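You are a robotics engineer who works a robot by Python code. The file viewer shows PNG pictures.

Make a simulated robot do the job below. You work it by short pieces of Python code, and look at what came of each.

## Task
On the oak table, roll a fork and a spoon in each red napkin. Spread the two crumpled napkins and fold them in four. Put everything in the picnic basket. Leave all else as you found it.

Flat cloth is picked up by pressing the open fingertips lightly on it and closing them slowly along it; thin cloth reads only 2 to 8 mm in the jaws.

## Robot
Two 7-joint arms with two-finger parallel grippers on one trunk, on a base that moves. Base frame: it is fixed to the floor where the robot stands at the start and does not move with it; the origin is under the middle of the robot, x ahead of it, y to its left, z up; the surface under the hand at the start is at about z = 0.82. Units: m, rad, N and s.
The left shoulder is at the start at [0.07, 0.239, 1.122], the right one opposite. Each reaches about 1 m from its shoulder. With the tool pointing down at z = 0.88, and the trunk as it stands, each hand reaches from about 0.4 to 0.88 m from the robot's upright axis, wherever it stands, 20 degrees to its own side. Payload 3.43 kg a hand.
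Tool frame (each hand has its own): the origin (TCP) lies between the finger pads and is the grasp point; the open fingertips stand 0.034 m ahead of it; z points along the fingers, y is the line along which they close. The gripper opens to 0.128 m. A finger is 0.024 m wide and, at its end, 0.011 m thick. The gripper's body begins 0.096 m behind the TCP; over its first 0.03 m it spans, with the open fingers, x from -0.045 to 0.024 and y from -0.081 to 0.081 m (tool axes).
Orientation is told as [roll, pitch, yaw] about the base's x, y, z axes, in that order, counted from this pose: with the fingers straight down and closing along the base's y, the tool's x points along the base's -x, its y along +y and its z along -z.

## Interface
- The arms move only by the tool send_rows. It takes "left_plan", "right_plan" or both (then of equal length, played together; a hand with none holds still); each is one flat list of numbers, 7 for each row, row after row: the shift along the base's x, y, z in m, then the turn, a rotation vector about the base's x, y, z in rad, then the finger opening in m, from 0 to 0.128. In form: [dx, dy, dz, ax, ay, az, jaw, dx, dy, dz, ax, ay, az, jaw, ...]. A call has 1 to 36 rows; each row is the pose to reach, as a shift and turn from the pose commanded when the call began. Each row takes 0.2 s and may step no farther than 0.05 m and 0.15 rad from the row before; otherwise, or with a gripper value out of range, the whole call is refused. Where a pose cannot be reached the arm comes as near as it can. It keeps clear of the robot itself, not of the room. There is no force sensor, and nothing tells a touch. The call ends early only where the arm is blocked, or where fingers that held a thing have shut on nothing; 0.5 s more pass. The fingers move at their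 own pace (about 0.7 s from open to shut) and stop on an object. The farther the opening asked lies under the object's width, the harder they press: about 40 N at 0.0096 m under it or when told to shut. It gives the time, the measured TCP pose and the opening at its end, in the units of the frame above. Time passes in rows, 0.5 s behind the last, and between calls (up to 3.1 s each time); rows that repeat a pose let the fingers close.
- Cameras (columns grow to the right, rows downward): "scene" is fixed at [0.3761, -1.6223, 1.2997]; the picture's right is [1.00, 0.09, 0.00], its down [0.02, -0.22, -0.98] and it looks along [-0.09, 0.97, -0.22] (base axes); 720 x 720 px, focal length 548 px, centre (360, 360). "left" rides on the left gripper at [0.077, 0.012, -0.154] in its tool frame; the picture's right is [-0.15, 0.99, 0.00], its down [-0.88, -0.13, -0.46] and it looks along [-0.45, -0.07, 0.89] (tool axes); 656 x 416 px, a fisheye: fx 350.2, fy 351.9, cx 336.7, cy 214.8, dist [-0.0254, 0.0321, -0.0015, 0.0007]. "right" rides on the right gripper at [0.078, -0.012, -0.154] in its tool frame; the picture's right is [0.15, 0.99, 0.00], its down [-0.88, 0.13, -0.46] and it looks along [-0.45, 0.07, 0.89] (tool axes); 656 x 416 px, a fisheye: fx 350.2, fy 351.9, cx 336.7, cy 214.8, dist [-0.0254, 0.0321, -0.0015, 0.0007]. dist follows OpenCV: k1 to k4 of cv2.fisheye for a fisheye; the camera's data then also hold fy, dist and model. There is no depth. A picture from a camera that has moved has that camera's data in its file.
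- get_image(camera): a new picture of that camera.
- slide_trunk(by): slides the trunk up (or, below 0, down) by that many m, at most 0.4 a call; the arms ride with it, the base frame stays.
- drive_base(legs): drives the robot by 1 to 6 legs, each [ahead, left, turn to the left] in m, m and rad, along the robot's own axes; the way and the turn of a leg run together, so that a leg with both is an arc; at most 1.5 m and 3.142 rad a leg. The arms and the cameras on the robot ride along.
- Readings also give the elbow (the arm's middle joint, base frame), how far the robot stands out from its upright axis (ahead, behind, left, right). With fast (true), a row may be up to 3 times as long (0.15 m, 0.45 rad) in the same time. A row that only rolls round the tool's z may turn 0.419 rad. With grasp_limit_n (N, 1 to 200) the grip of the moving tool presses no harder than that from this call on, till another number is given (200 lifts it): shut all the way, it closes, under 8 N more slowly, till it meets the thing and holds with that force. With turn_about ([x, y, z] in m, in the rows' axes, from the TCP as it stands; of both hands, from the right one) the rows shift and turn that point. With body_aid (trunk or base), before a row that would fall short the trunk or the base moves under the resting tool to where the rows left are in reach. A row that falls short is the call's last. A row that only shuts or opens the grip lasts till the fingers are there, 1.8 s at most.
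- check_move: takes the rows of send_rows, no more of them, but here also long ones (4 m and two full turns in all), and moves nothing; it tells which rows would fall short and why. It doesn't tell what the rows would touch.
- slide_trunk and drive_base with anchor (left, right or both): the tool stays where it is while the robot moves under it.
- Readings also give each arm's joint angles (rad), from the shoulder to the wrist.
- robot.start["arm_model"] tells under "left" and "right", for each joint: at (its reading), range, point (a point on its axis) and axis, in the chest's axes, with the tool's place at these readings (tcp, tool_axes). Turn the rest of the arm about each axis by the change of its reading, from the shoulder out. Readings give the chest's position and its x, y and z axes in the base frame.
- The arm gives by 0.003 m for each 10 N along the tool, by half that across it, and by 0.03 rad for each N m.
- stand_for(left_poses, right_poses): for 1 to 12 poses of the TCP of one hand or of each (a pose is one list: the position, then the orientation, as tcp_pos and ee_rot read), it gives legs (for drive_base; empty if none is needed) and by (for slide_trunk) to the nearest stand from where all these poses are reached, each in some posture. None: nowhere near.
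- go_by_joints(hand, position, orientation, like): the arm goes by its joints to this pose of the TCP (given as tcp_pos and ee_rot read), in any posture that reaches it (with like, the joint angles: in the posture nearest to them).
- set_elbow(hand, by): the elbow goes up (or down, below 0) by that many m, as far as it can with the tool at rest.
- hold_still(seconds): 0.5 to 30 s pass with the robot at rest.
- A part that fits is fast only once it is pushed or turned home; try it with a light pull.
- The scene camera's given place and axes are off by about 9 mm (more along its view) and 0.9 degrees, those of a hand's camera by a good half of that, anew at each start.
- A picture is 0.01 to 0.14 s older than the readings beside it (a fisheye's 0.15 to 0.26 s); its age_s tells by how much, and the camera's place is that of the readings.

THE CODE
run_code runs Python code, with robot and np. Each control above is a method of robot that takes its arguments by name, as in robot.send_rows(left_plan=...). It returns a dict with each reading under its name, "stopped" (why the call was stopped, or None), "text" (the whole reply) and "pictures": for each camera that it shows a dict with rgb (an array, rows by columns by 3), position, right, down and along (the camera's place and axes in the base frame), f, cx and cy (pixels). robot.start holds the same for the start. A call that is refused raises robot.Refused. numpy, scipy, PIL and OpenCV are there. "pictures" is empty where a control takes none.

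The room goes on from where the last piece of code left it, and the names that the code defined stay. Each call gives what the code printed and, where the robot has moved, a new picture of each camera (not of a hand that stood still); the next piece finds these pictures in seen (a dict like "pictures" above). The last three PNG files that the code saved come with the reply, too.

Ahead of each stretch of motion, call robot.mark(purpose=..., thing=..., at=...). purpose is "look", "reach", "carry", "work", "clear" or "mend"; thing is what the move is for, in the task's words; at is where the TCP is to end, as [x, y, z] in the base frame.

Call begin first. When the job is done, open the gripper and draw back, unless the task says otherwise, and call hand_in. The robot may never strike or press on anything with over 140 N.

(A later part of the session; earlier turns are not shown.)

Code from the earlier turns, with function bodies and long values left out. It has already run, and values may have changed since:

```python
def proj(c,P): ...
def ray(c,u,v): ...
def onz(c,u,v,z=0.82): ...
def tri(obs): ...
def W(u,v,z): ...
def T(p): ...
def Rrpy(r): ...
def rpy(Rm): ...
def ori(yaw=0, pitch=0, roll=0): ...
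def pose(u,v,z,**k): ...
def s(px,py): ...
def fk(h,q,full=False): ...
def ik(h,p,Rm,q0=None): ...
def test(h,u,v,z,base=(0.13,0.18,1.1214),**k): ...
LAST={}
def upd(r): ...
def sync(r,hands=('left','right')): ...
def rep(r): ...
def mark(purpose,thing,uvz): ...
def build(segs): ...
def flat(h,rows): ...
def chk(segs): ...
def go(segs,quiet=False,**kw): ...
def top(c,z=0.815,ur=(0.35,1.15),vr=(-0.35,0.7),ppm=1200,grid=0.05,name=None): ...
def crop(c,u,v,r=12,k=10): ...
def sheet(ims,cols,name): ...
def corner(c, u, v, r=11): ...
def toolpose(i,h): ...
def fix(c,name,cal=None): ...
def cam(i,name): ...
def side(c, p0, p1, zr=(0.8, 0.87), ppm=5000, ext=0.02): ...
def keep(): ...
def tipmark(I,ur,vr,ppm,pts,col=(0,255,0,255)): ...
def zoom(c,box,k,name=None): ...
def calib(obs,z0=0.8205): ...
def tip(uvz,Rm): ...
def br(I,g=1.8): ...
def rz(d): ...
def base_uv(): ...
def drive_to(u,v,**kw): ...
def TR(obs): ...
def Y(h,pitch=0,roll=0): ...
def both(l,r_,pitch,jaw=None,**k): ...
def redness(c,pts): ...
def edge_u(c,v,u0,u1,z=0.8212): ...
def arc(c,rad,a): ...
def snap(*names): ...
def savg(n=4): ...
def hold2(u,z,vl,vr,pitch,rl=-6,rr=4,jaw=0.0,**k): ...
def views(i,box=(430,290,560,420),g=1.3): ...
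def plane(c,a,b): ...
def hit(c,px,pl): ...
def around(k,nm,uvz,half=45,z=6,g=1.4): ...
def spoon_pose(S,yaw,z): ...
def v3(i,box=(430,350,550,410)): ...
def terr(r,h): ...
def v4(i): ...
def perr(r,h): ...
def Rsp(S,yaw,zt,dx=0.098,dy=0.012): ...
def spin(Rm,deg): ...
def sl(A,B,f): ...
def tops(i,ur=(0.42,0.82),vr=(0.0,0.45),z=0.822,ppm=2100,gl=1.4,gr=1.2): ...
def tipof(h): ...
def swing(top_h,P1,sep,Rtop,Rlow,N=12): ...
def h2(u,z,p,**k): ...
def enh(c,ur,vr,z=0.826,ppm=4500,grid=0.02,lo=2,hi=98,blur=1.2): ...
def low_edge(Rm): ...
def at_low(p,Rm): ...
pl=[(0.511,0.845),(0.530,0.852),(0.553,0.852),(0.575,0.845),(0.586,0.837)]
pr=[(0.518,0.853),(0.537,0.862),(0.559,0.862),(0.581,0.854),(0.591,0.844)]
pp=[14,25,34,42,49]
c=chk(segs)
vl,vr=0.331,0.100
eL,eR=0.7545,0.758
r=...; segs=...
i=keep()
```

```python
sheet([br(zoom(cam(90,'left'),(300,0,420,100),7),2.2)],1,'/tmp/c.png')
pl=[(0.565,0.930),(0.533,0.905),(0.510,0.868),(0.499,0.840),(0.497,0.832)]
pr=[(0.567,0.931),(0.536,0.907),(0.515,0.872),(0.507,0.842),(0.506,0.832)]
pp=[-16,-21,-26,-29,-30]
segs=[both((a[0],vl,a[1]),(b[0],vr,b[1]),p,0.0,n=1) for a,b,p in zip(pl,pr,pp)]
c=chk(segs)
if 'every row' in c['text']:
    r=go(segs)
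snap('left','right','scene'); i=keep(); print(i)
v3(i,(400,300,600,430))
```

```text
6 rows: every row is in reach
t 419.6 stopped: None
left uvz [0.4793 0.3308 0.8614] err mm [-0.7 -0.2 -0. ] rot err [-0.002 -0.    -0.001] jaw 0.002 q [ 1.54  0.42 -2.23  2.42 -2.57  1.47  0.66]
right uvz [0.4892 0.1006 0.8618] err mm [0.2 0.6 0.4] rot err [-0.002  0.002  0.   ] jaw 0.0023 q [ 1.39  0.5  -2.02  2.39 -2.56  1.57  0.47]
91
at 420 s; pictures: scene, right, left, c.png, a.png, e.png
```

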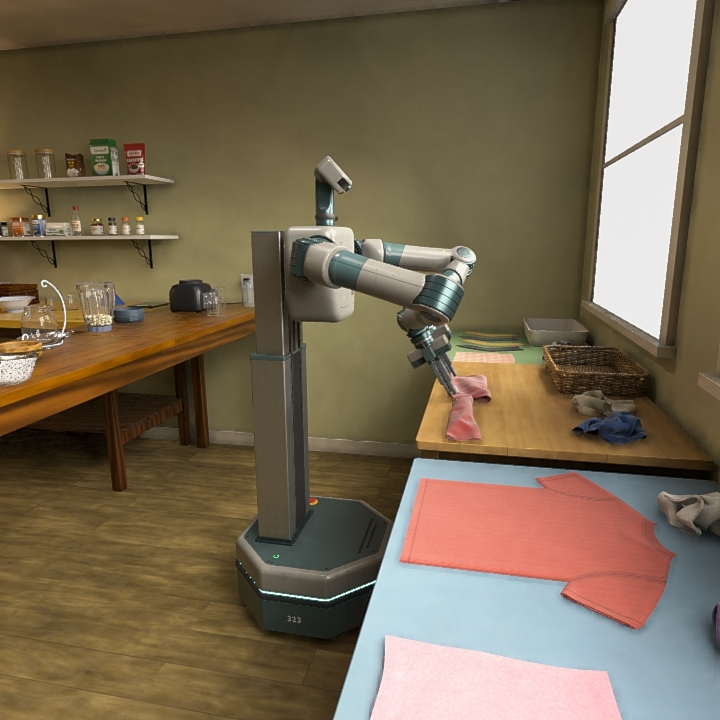

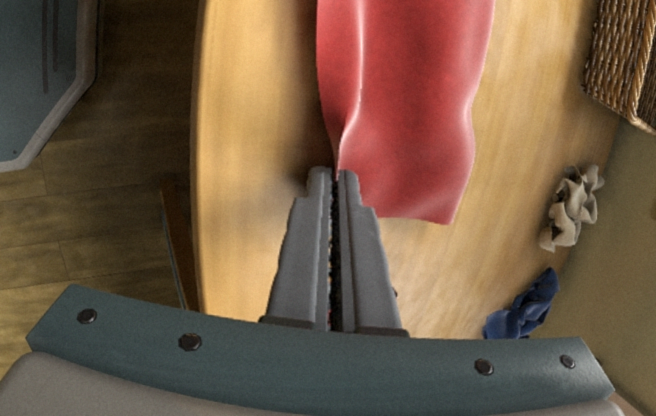

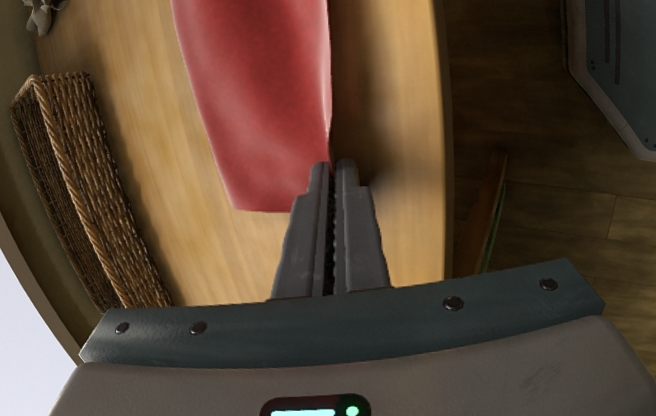

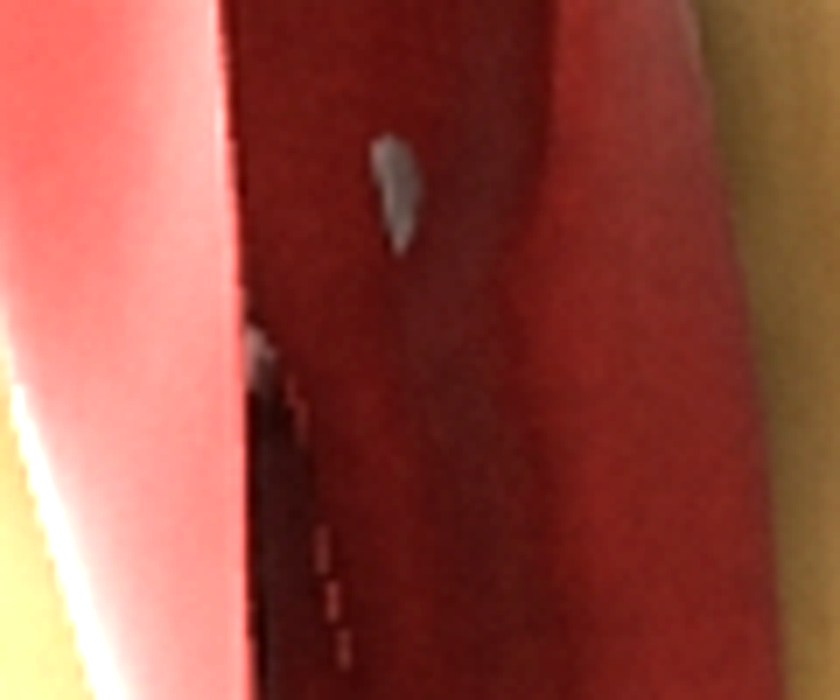

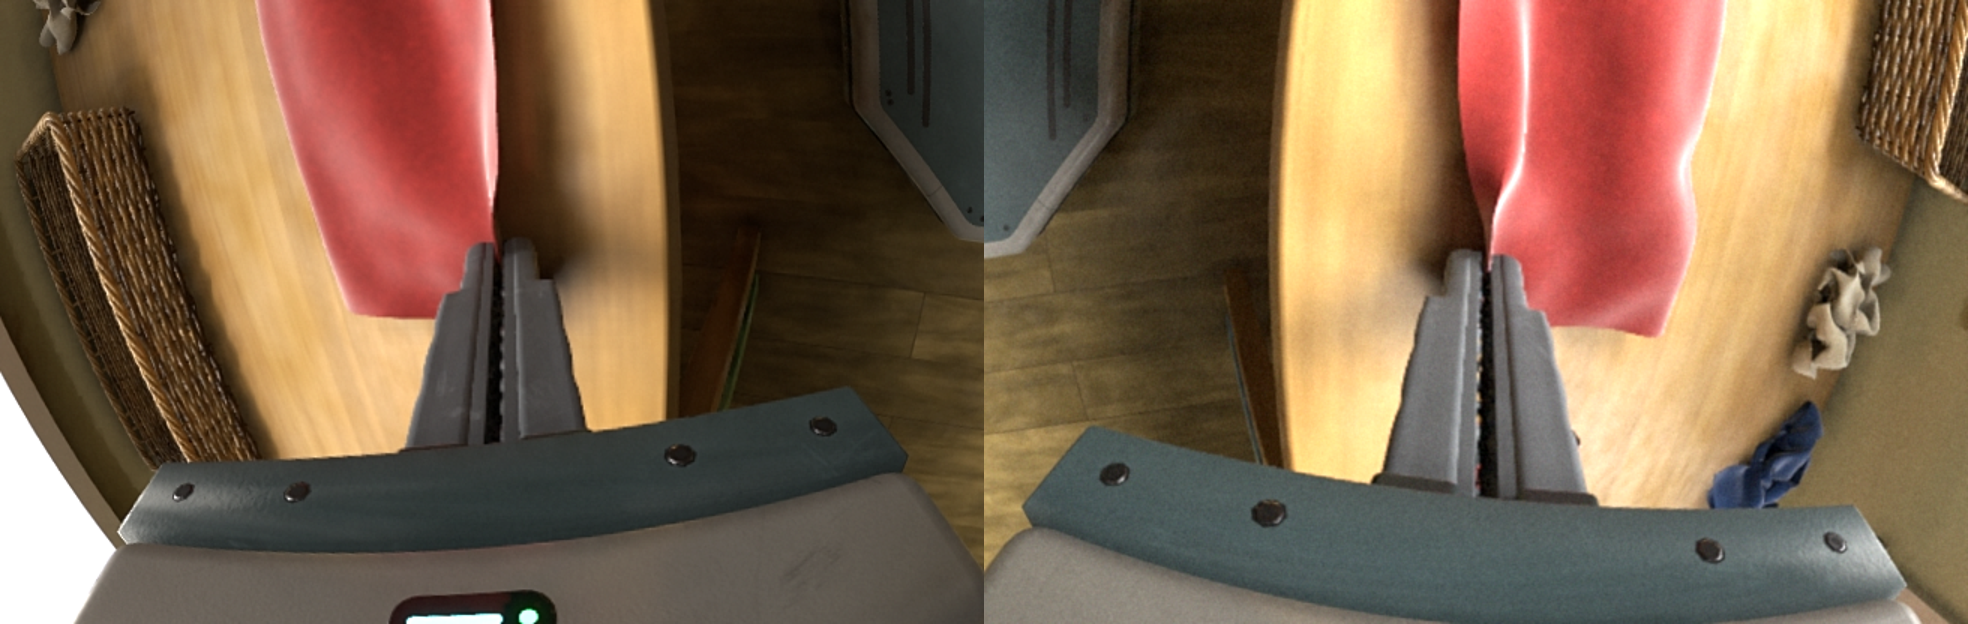

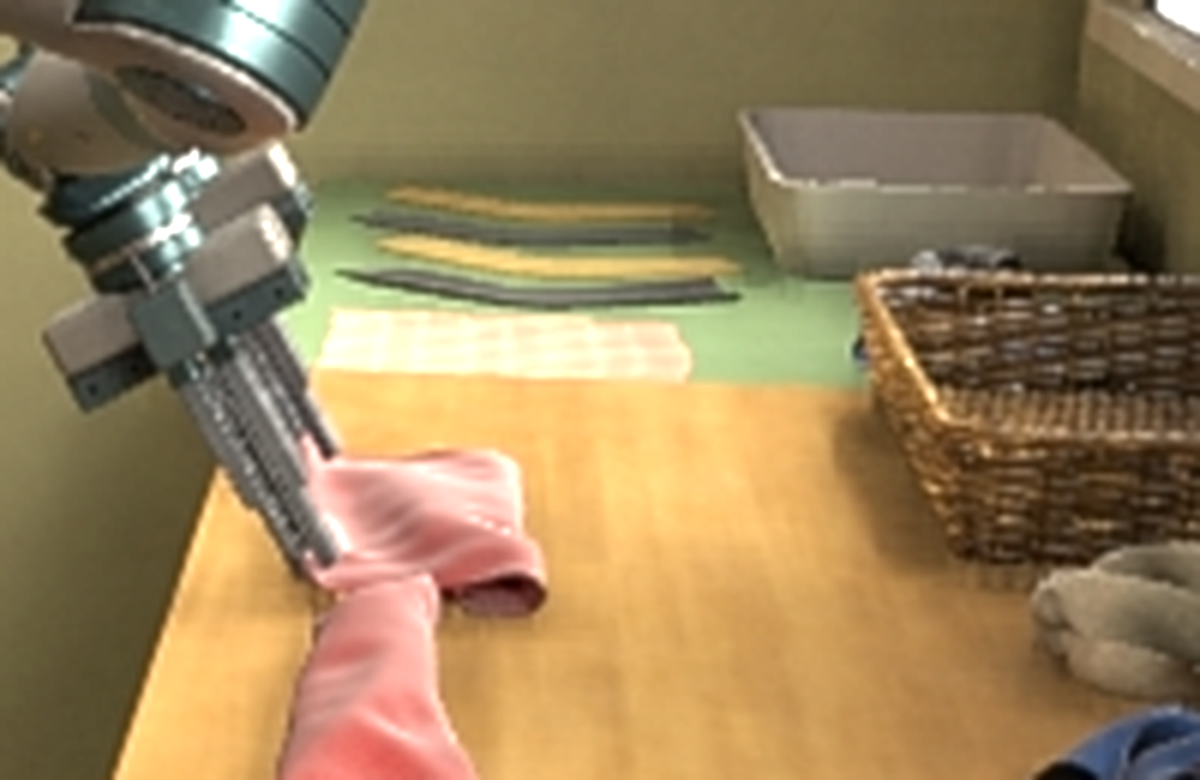

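```python
mark('clear','far edge of the second red napkin',(0.455,0.331,0.89))
segs=[both((0.495,vl,0.832),(0.504,vr,0.832),-28,0.012,n=2),
      both((0.479,vl,0.829),(0.488,vr,0.829),-19,0.012,n=2),
      both((0.460,vl,0.828),(0.468,vr,0.828),-10,0.012,n=2),
      both((0.452,vl,0.850),(0.458,vr,0.850),-5,0.024,n=2),
      both((0.48,vl+0.005,0.885),(0.484,vr-0.005,0.885),0,0.05,n=1)]
c=chk(segs)
if 'every row' in c['text']:
    r=go(segs,quiet=True)
    mark('reach','ends of the second roll',(0.578,0.345,0.905))
    r=go([dict(left=((0.578,0.345,0.915),Y('left'),0.08),right=((0.578,0.088,0.915),Y('right'),0.08),n=3)])
snap('left','right','scene'); i=keep(); print(i)
v3(i,(420,340,540,420)); tops(i,ur=(0.43,0.70),z=0.826)
```

```text
10 rows: every row is in reach
t 423.4 stopped: None
left uvz [0.5773 0.3448 0.9148] err mm [-0.7 -0.2 -0.2] rot err [ 0.002  0.002 -0.003] jaw 0.0795 q [ 1.76  0.5  -2.1   1.91 -1.55  1.11 -0.22]
right uvz [0.5778 0.0883 0.9147] err mm [-0.2  0.3 -0.3] rot err [-0.     0.005  0.   ] jaw 0.0795 q [ 1.56  0.55 -1.82  1.89 -1.66  1.34 -0.21]
92
at 423 s; pictures: scene, right, left, a.png, e.png, b.png
```

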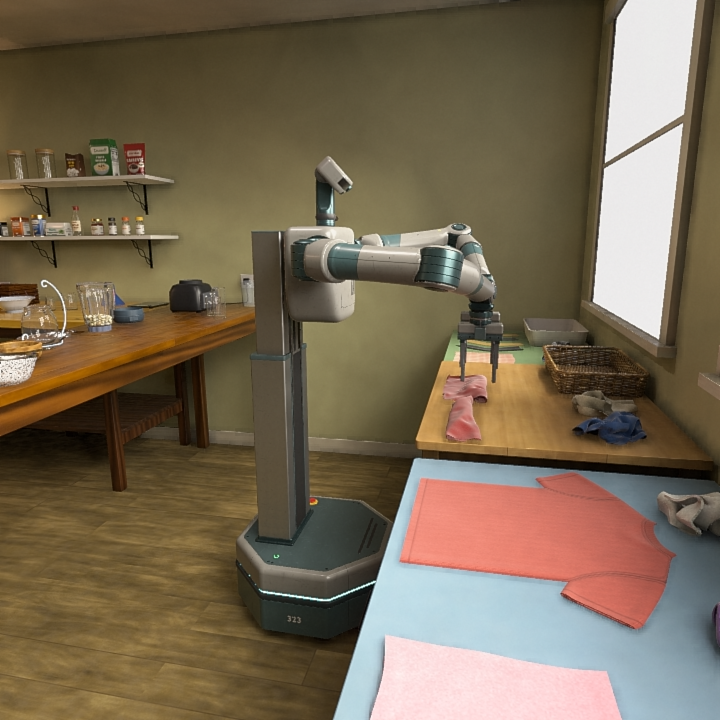

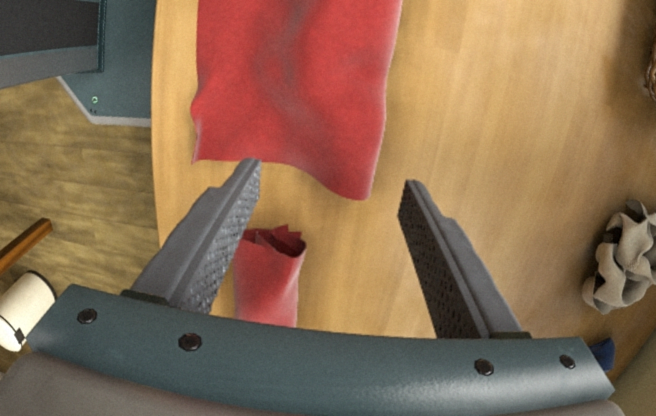

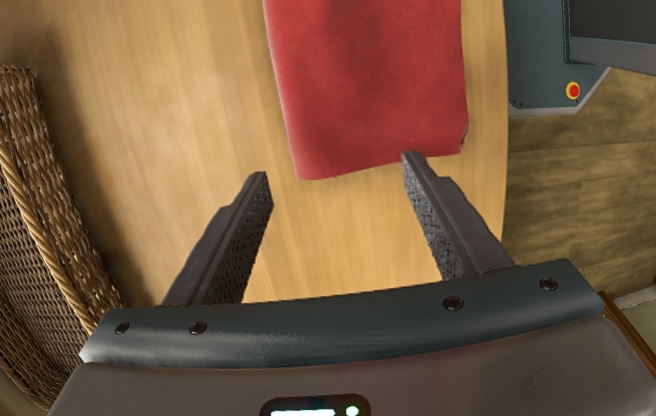

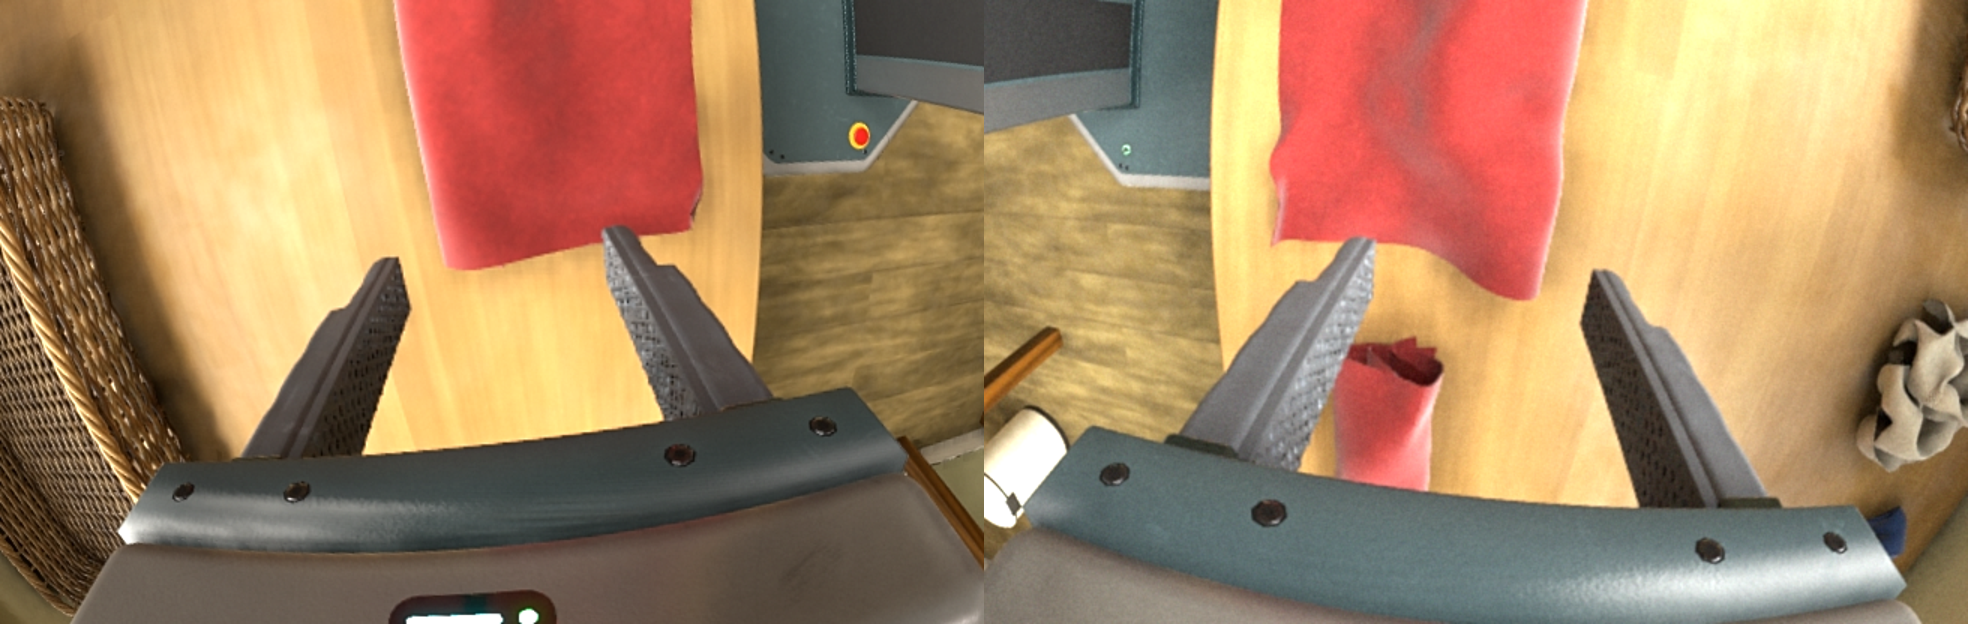

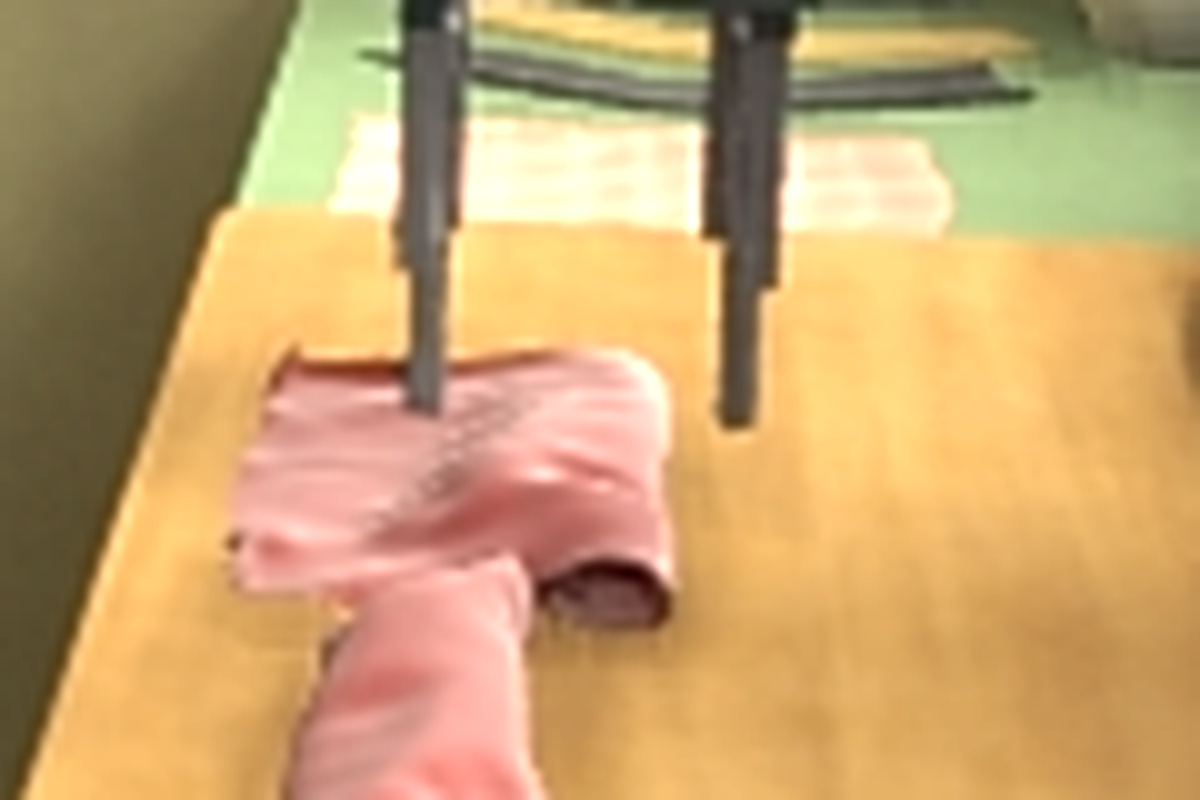

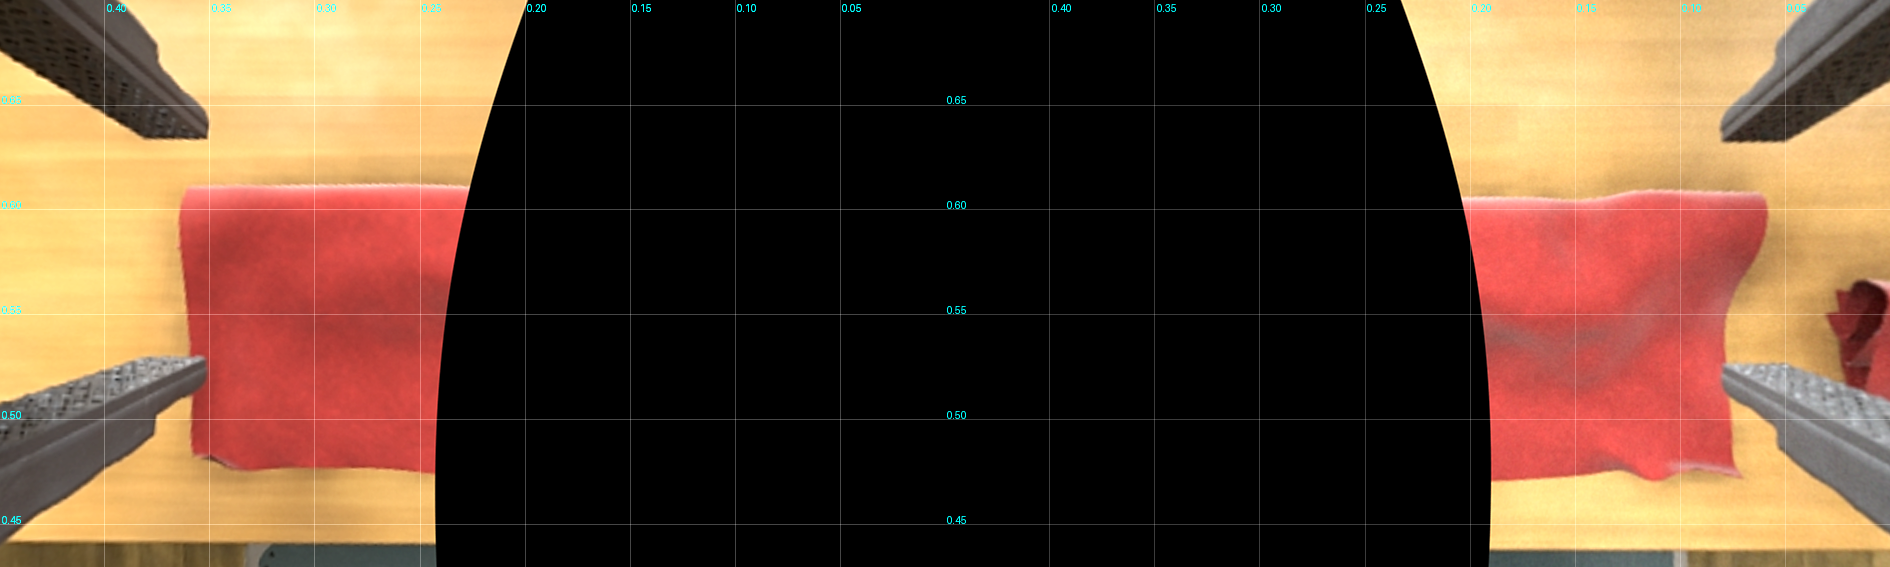

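```python
vl,vr=0.343,0.092
segs=[dict(left=((0.579,vl,0.870),None,0.08),right=((0.577,vr,0.870),None,0.08),n=2),
      dict(left=((0.579,vl,0.8545),None,None),right=((0.577,vr,0.8545),None,None),n=2),
      dict(left=((0.570,vl,0.8545),None,0.0),right=((0.568,vr,0.8545),None,0.0),n=11),
      dict(left=(None,None,0.0),right=(None,None,0.0),n=1)]
r=go(segs,grasp_limit_n=25)
snap('left','right','scene'); i=keep(); print(i)
v3(i,(420,340,540,420)); tops(i,ur=(0.43,0.70),z=0.826)
```

```text
t 434.5 stopped: None
left uvz [0.5702 0.3425 0.8549] err mm [ 0.2 -0.5  0.4] rot err [ 0.002  0.002 -0.001] jaw 0.0132 q [ 1.65  0.48 -2.13  1.87 -1.66  1.06 -0.17]
right uvz [0.5682 0.0923 0.8549] err mm [0.2 0.3 0.4] rot err [0.004 0.003 0.   ] jaw 0.003 q [ 1.48  0.53 -1.87  1.87 -1.76  1.26 -0.18]
93
at 435 s; pictures: scene, right, left, a.png, e.png, b.png
```

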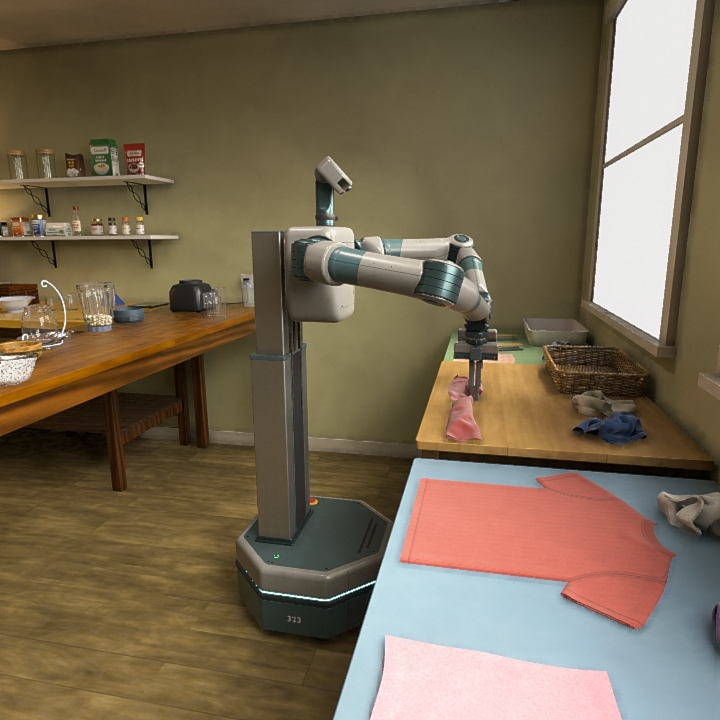

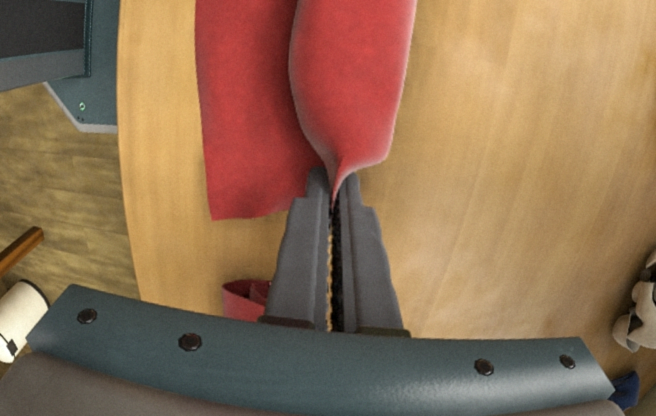

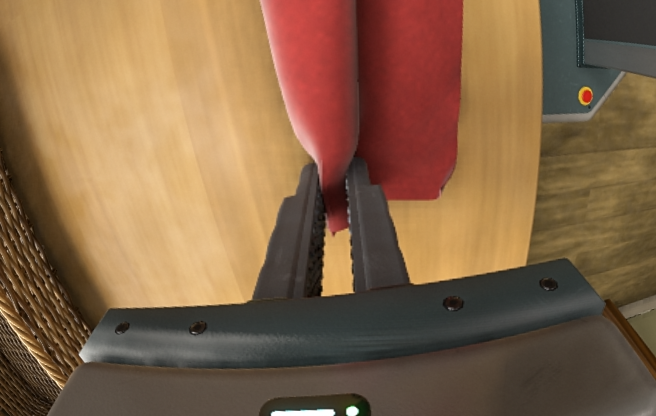

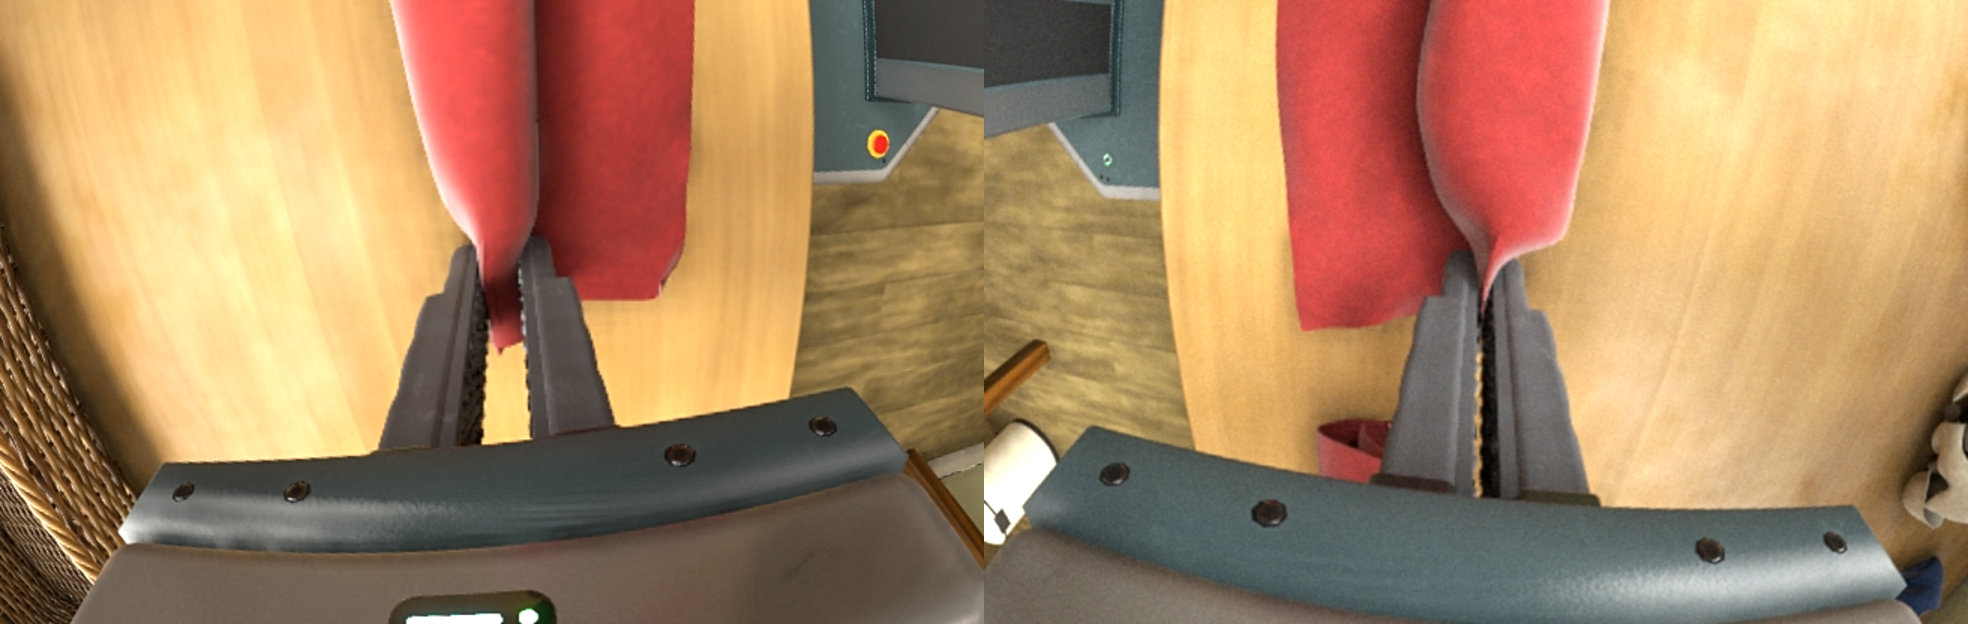

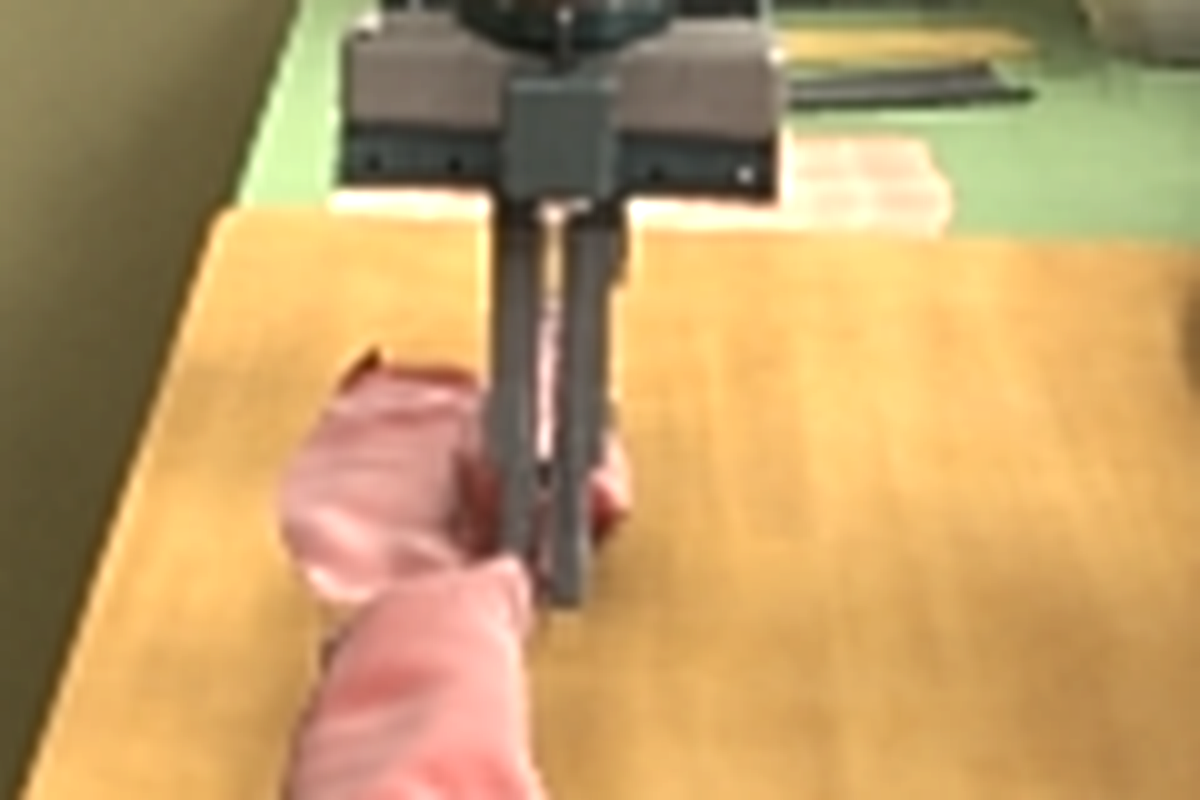

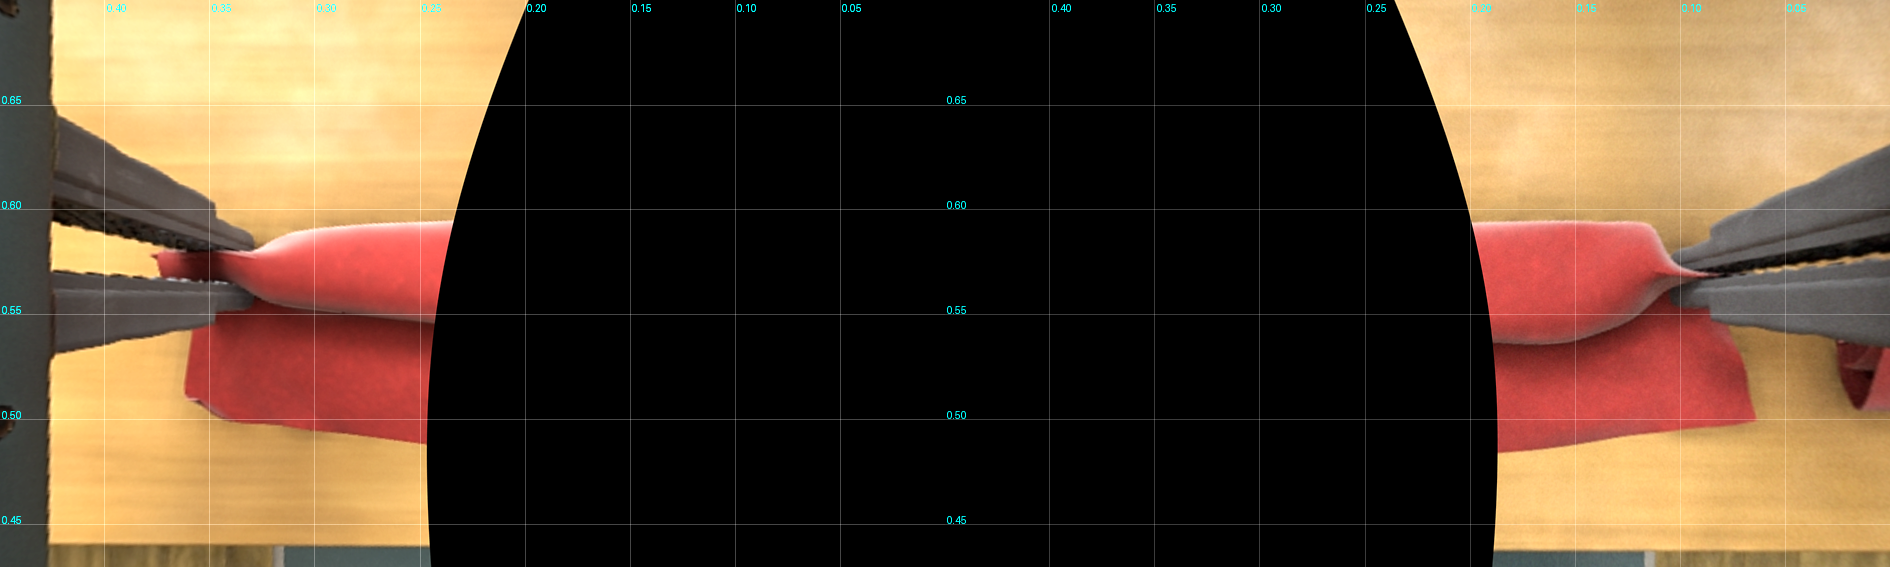

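```python
mark('carry','second roll, to turn its flap under and park it behind the first',(0.70,0.343,0.95))
segs=[dict(left=((0.574,vl,0.875),None,None),right=((0.573,vr,0.875),None,None),n=2),
      dict(left=((0.595,vl,0.915),None,None),right=((0.595,vr,0.915),None,None),n=2),
      dict(left=((0.64,vl,0.948),None,None),right=((0.64,vr,0.948),None,None),n=2),
      dict(left=((0.70,vl,0.955),None,None),right=((0.70,vr,0.955),None,None),n=3)]
r=go(segs)
snap('left','right','scene'); i=keep(); print(i)
v3(i,(450,330,570,410))
```

```text
t 437.2 stopped: None
left uvz [0.6996 0.3429 0.9549] err mm [-0.4 -0.1 -0.1] rot err [-0.002 -0.002 -0.001] jaw 0.0132 q [ 1.74  0.41 -2.    1.47 -1.38  1.23 -0.58]
right uvz [0.6994 0.093  0.955 ] err mm [-0.6  1.   0. ] rot err [-0.002 -0.003  0.002] jaw 0.003 q [ 1.6   0.42 -1.76  1.46 -1.54  1.4  -0.54]
94
at 438 s; pictures: scene, right, left, a.png, e.png
```

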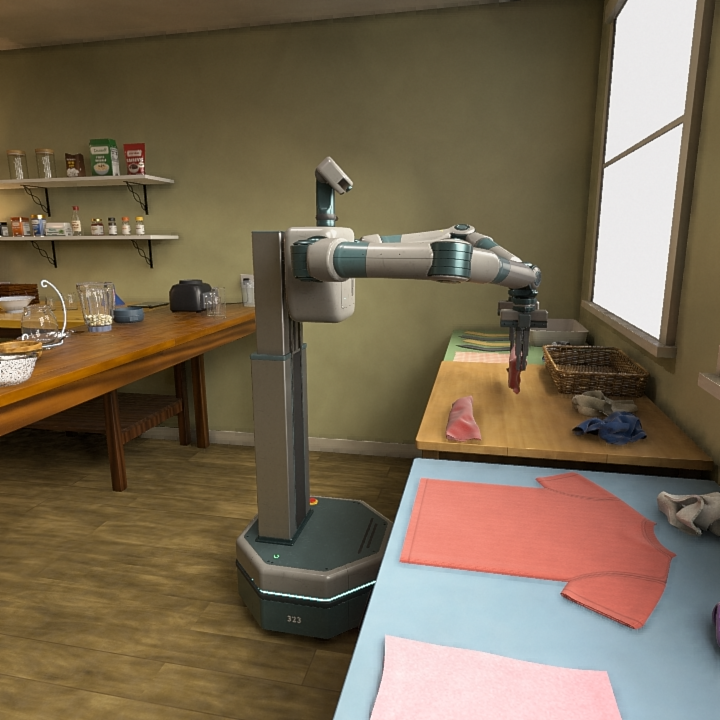

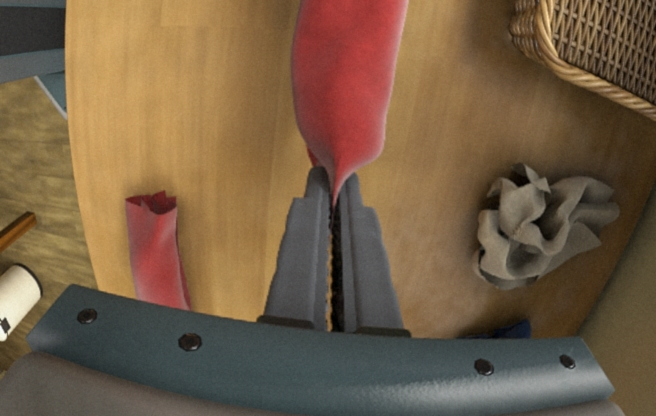

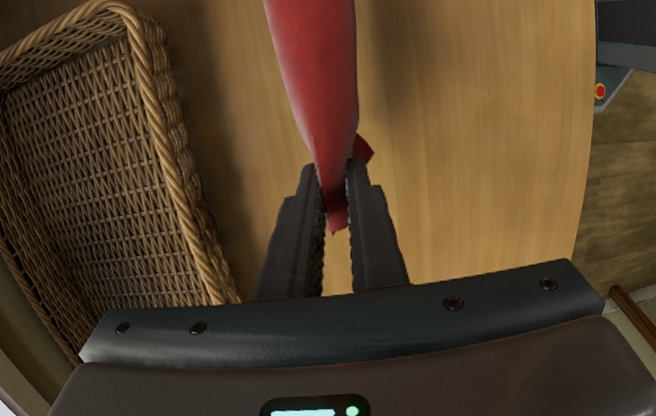

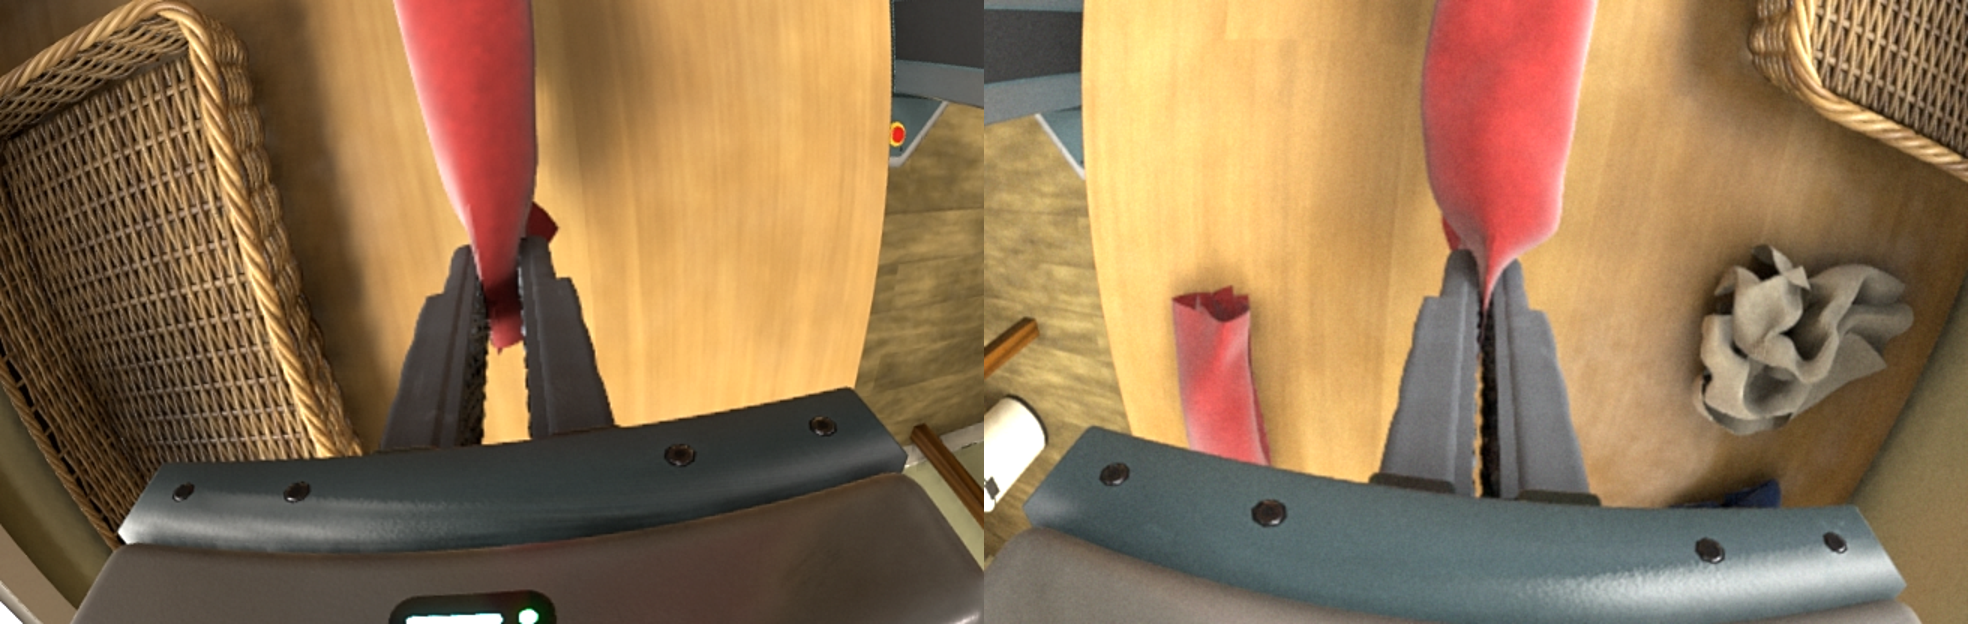

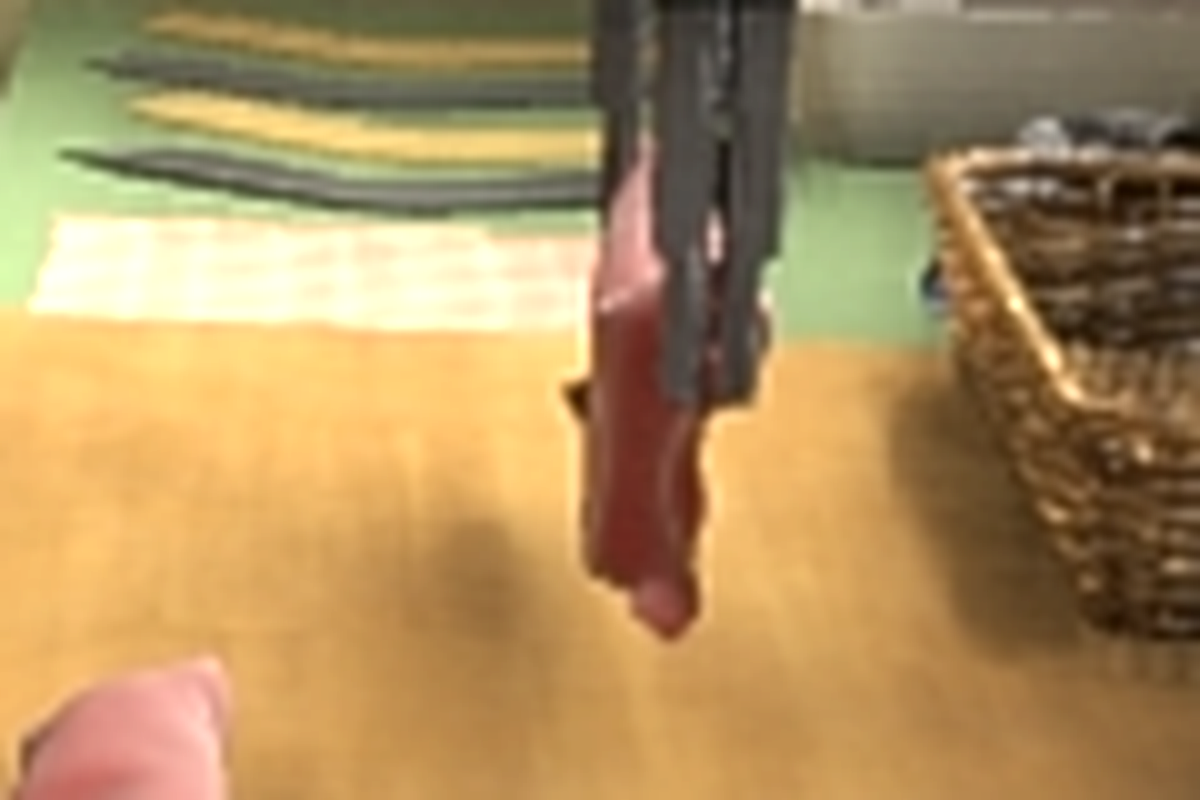

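```python
print(LAST['text'] if 'text' in LAST else LAST.keys())
c=cam(92,'left')
# base front edge on the floor picture
for px,py in [(570,112),(605,75),(512,112)]:
    for z in (0.2,0.3): print(px,py,z,np.round(T(onz(c,px,py,z)),3))
```

```text
clock: 437.2
left_tcp_pos: [0.7375, 0.2512, 0.9549]
left_ee_rot: [-0.002, 0.002, 1.442]
left_grip_width: 0.0132
left_joint angles: [1.74, 0.408, -2.0, 1.471, -1.375, 1.225, -0.576]
left_elbow: [0.564, 0.527, 1.301]
right_tcp_pos: [0.7056, 0.0034, 0.955]
right_ee_rot: [0.003, -0.002, -1.696]
right_grip_width: 0.003
right_joint angles: [1.599, 0.424, -1.758, 1.463, -1.536, 1.398, -0.539]
right_elbow: [0.468, -0.236, 1.251]
left joints allow a turn about the tool's z of: [2.443, -3.84]
right joints allow a turn about the tool's z of: [3.491, -2.443]
trunk travel left (down, up): [-0.727, 0.213]
robot x, y, heading: [0.0491, 0.206, -0.131]
stands out: [0.74, 0.3, 0.47, 0.46]
chest position: [0.0537, 0.2066, 1.2453]
chest axes: [[0.9919, -0.1272, -0.005], [0.1272, 0.9919, 0.0001], [0.0049, -0.0007, 1.0]]
570 112 0.2 [-0.093  0.489  0.2  ]
570 112 0.3 [-0.017  0.464  0.3  ]
605 75 0.2 [-0.231  0.377  0.2  ]
605 75 0.3 [-0.14   0.365  0.3  ]
512 112 0.2 [0.112 0.481 0.2  ]
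512 112 0.3 [0.164 0.456 0.3  ]
at 438 s; pictures: none, as the robot has not moved
```

```python
mark('carry','second roll, to turn its flap under and park it behind the first',(0.75,0.016,0.955))
r=drive_to(0.07,-0.117)
snap('left','right','scene'); i=keep(); print(i)
v3(i,(430,330,660,460)); tops(i,ur=(0.45,1.08),vr=(-0.35,0.2),z=0.835,ppm=1700)
```

```text
t 456.4 stopped: None
left uvz [0.7479 0.0193 0.9545] err mm [0. 0. 0.] rot err [0. 0. 0.] jaw 0.0132 q [ 1.74  0.41 -2.    1.48 -1.38  1.22 -0.57]
right uvz [ 0.7486 -0.2311  0.955 ] err mm [0. 0. 0.] rot err [0. 0. 0.] jaw 0.003 q [ 1.6   0.42 -1.76  1.46 -1.53  1.4  -0.54]
base (array([ 0.07168655, -0.11179736]), -0.124)
95
at 456 s; pictures: scene, right, left, a.png, e.png, b.png
```

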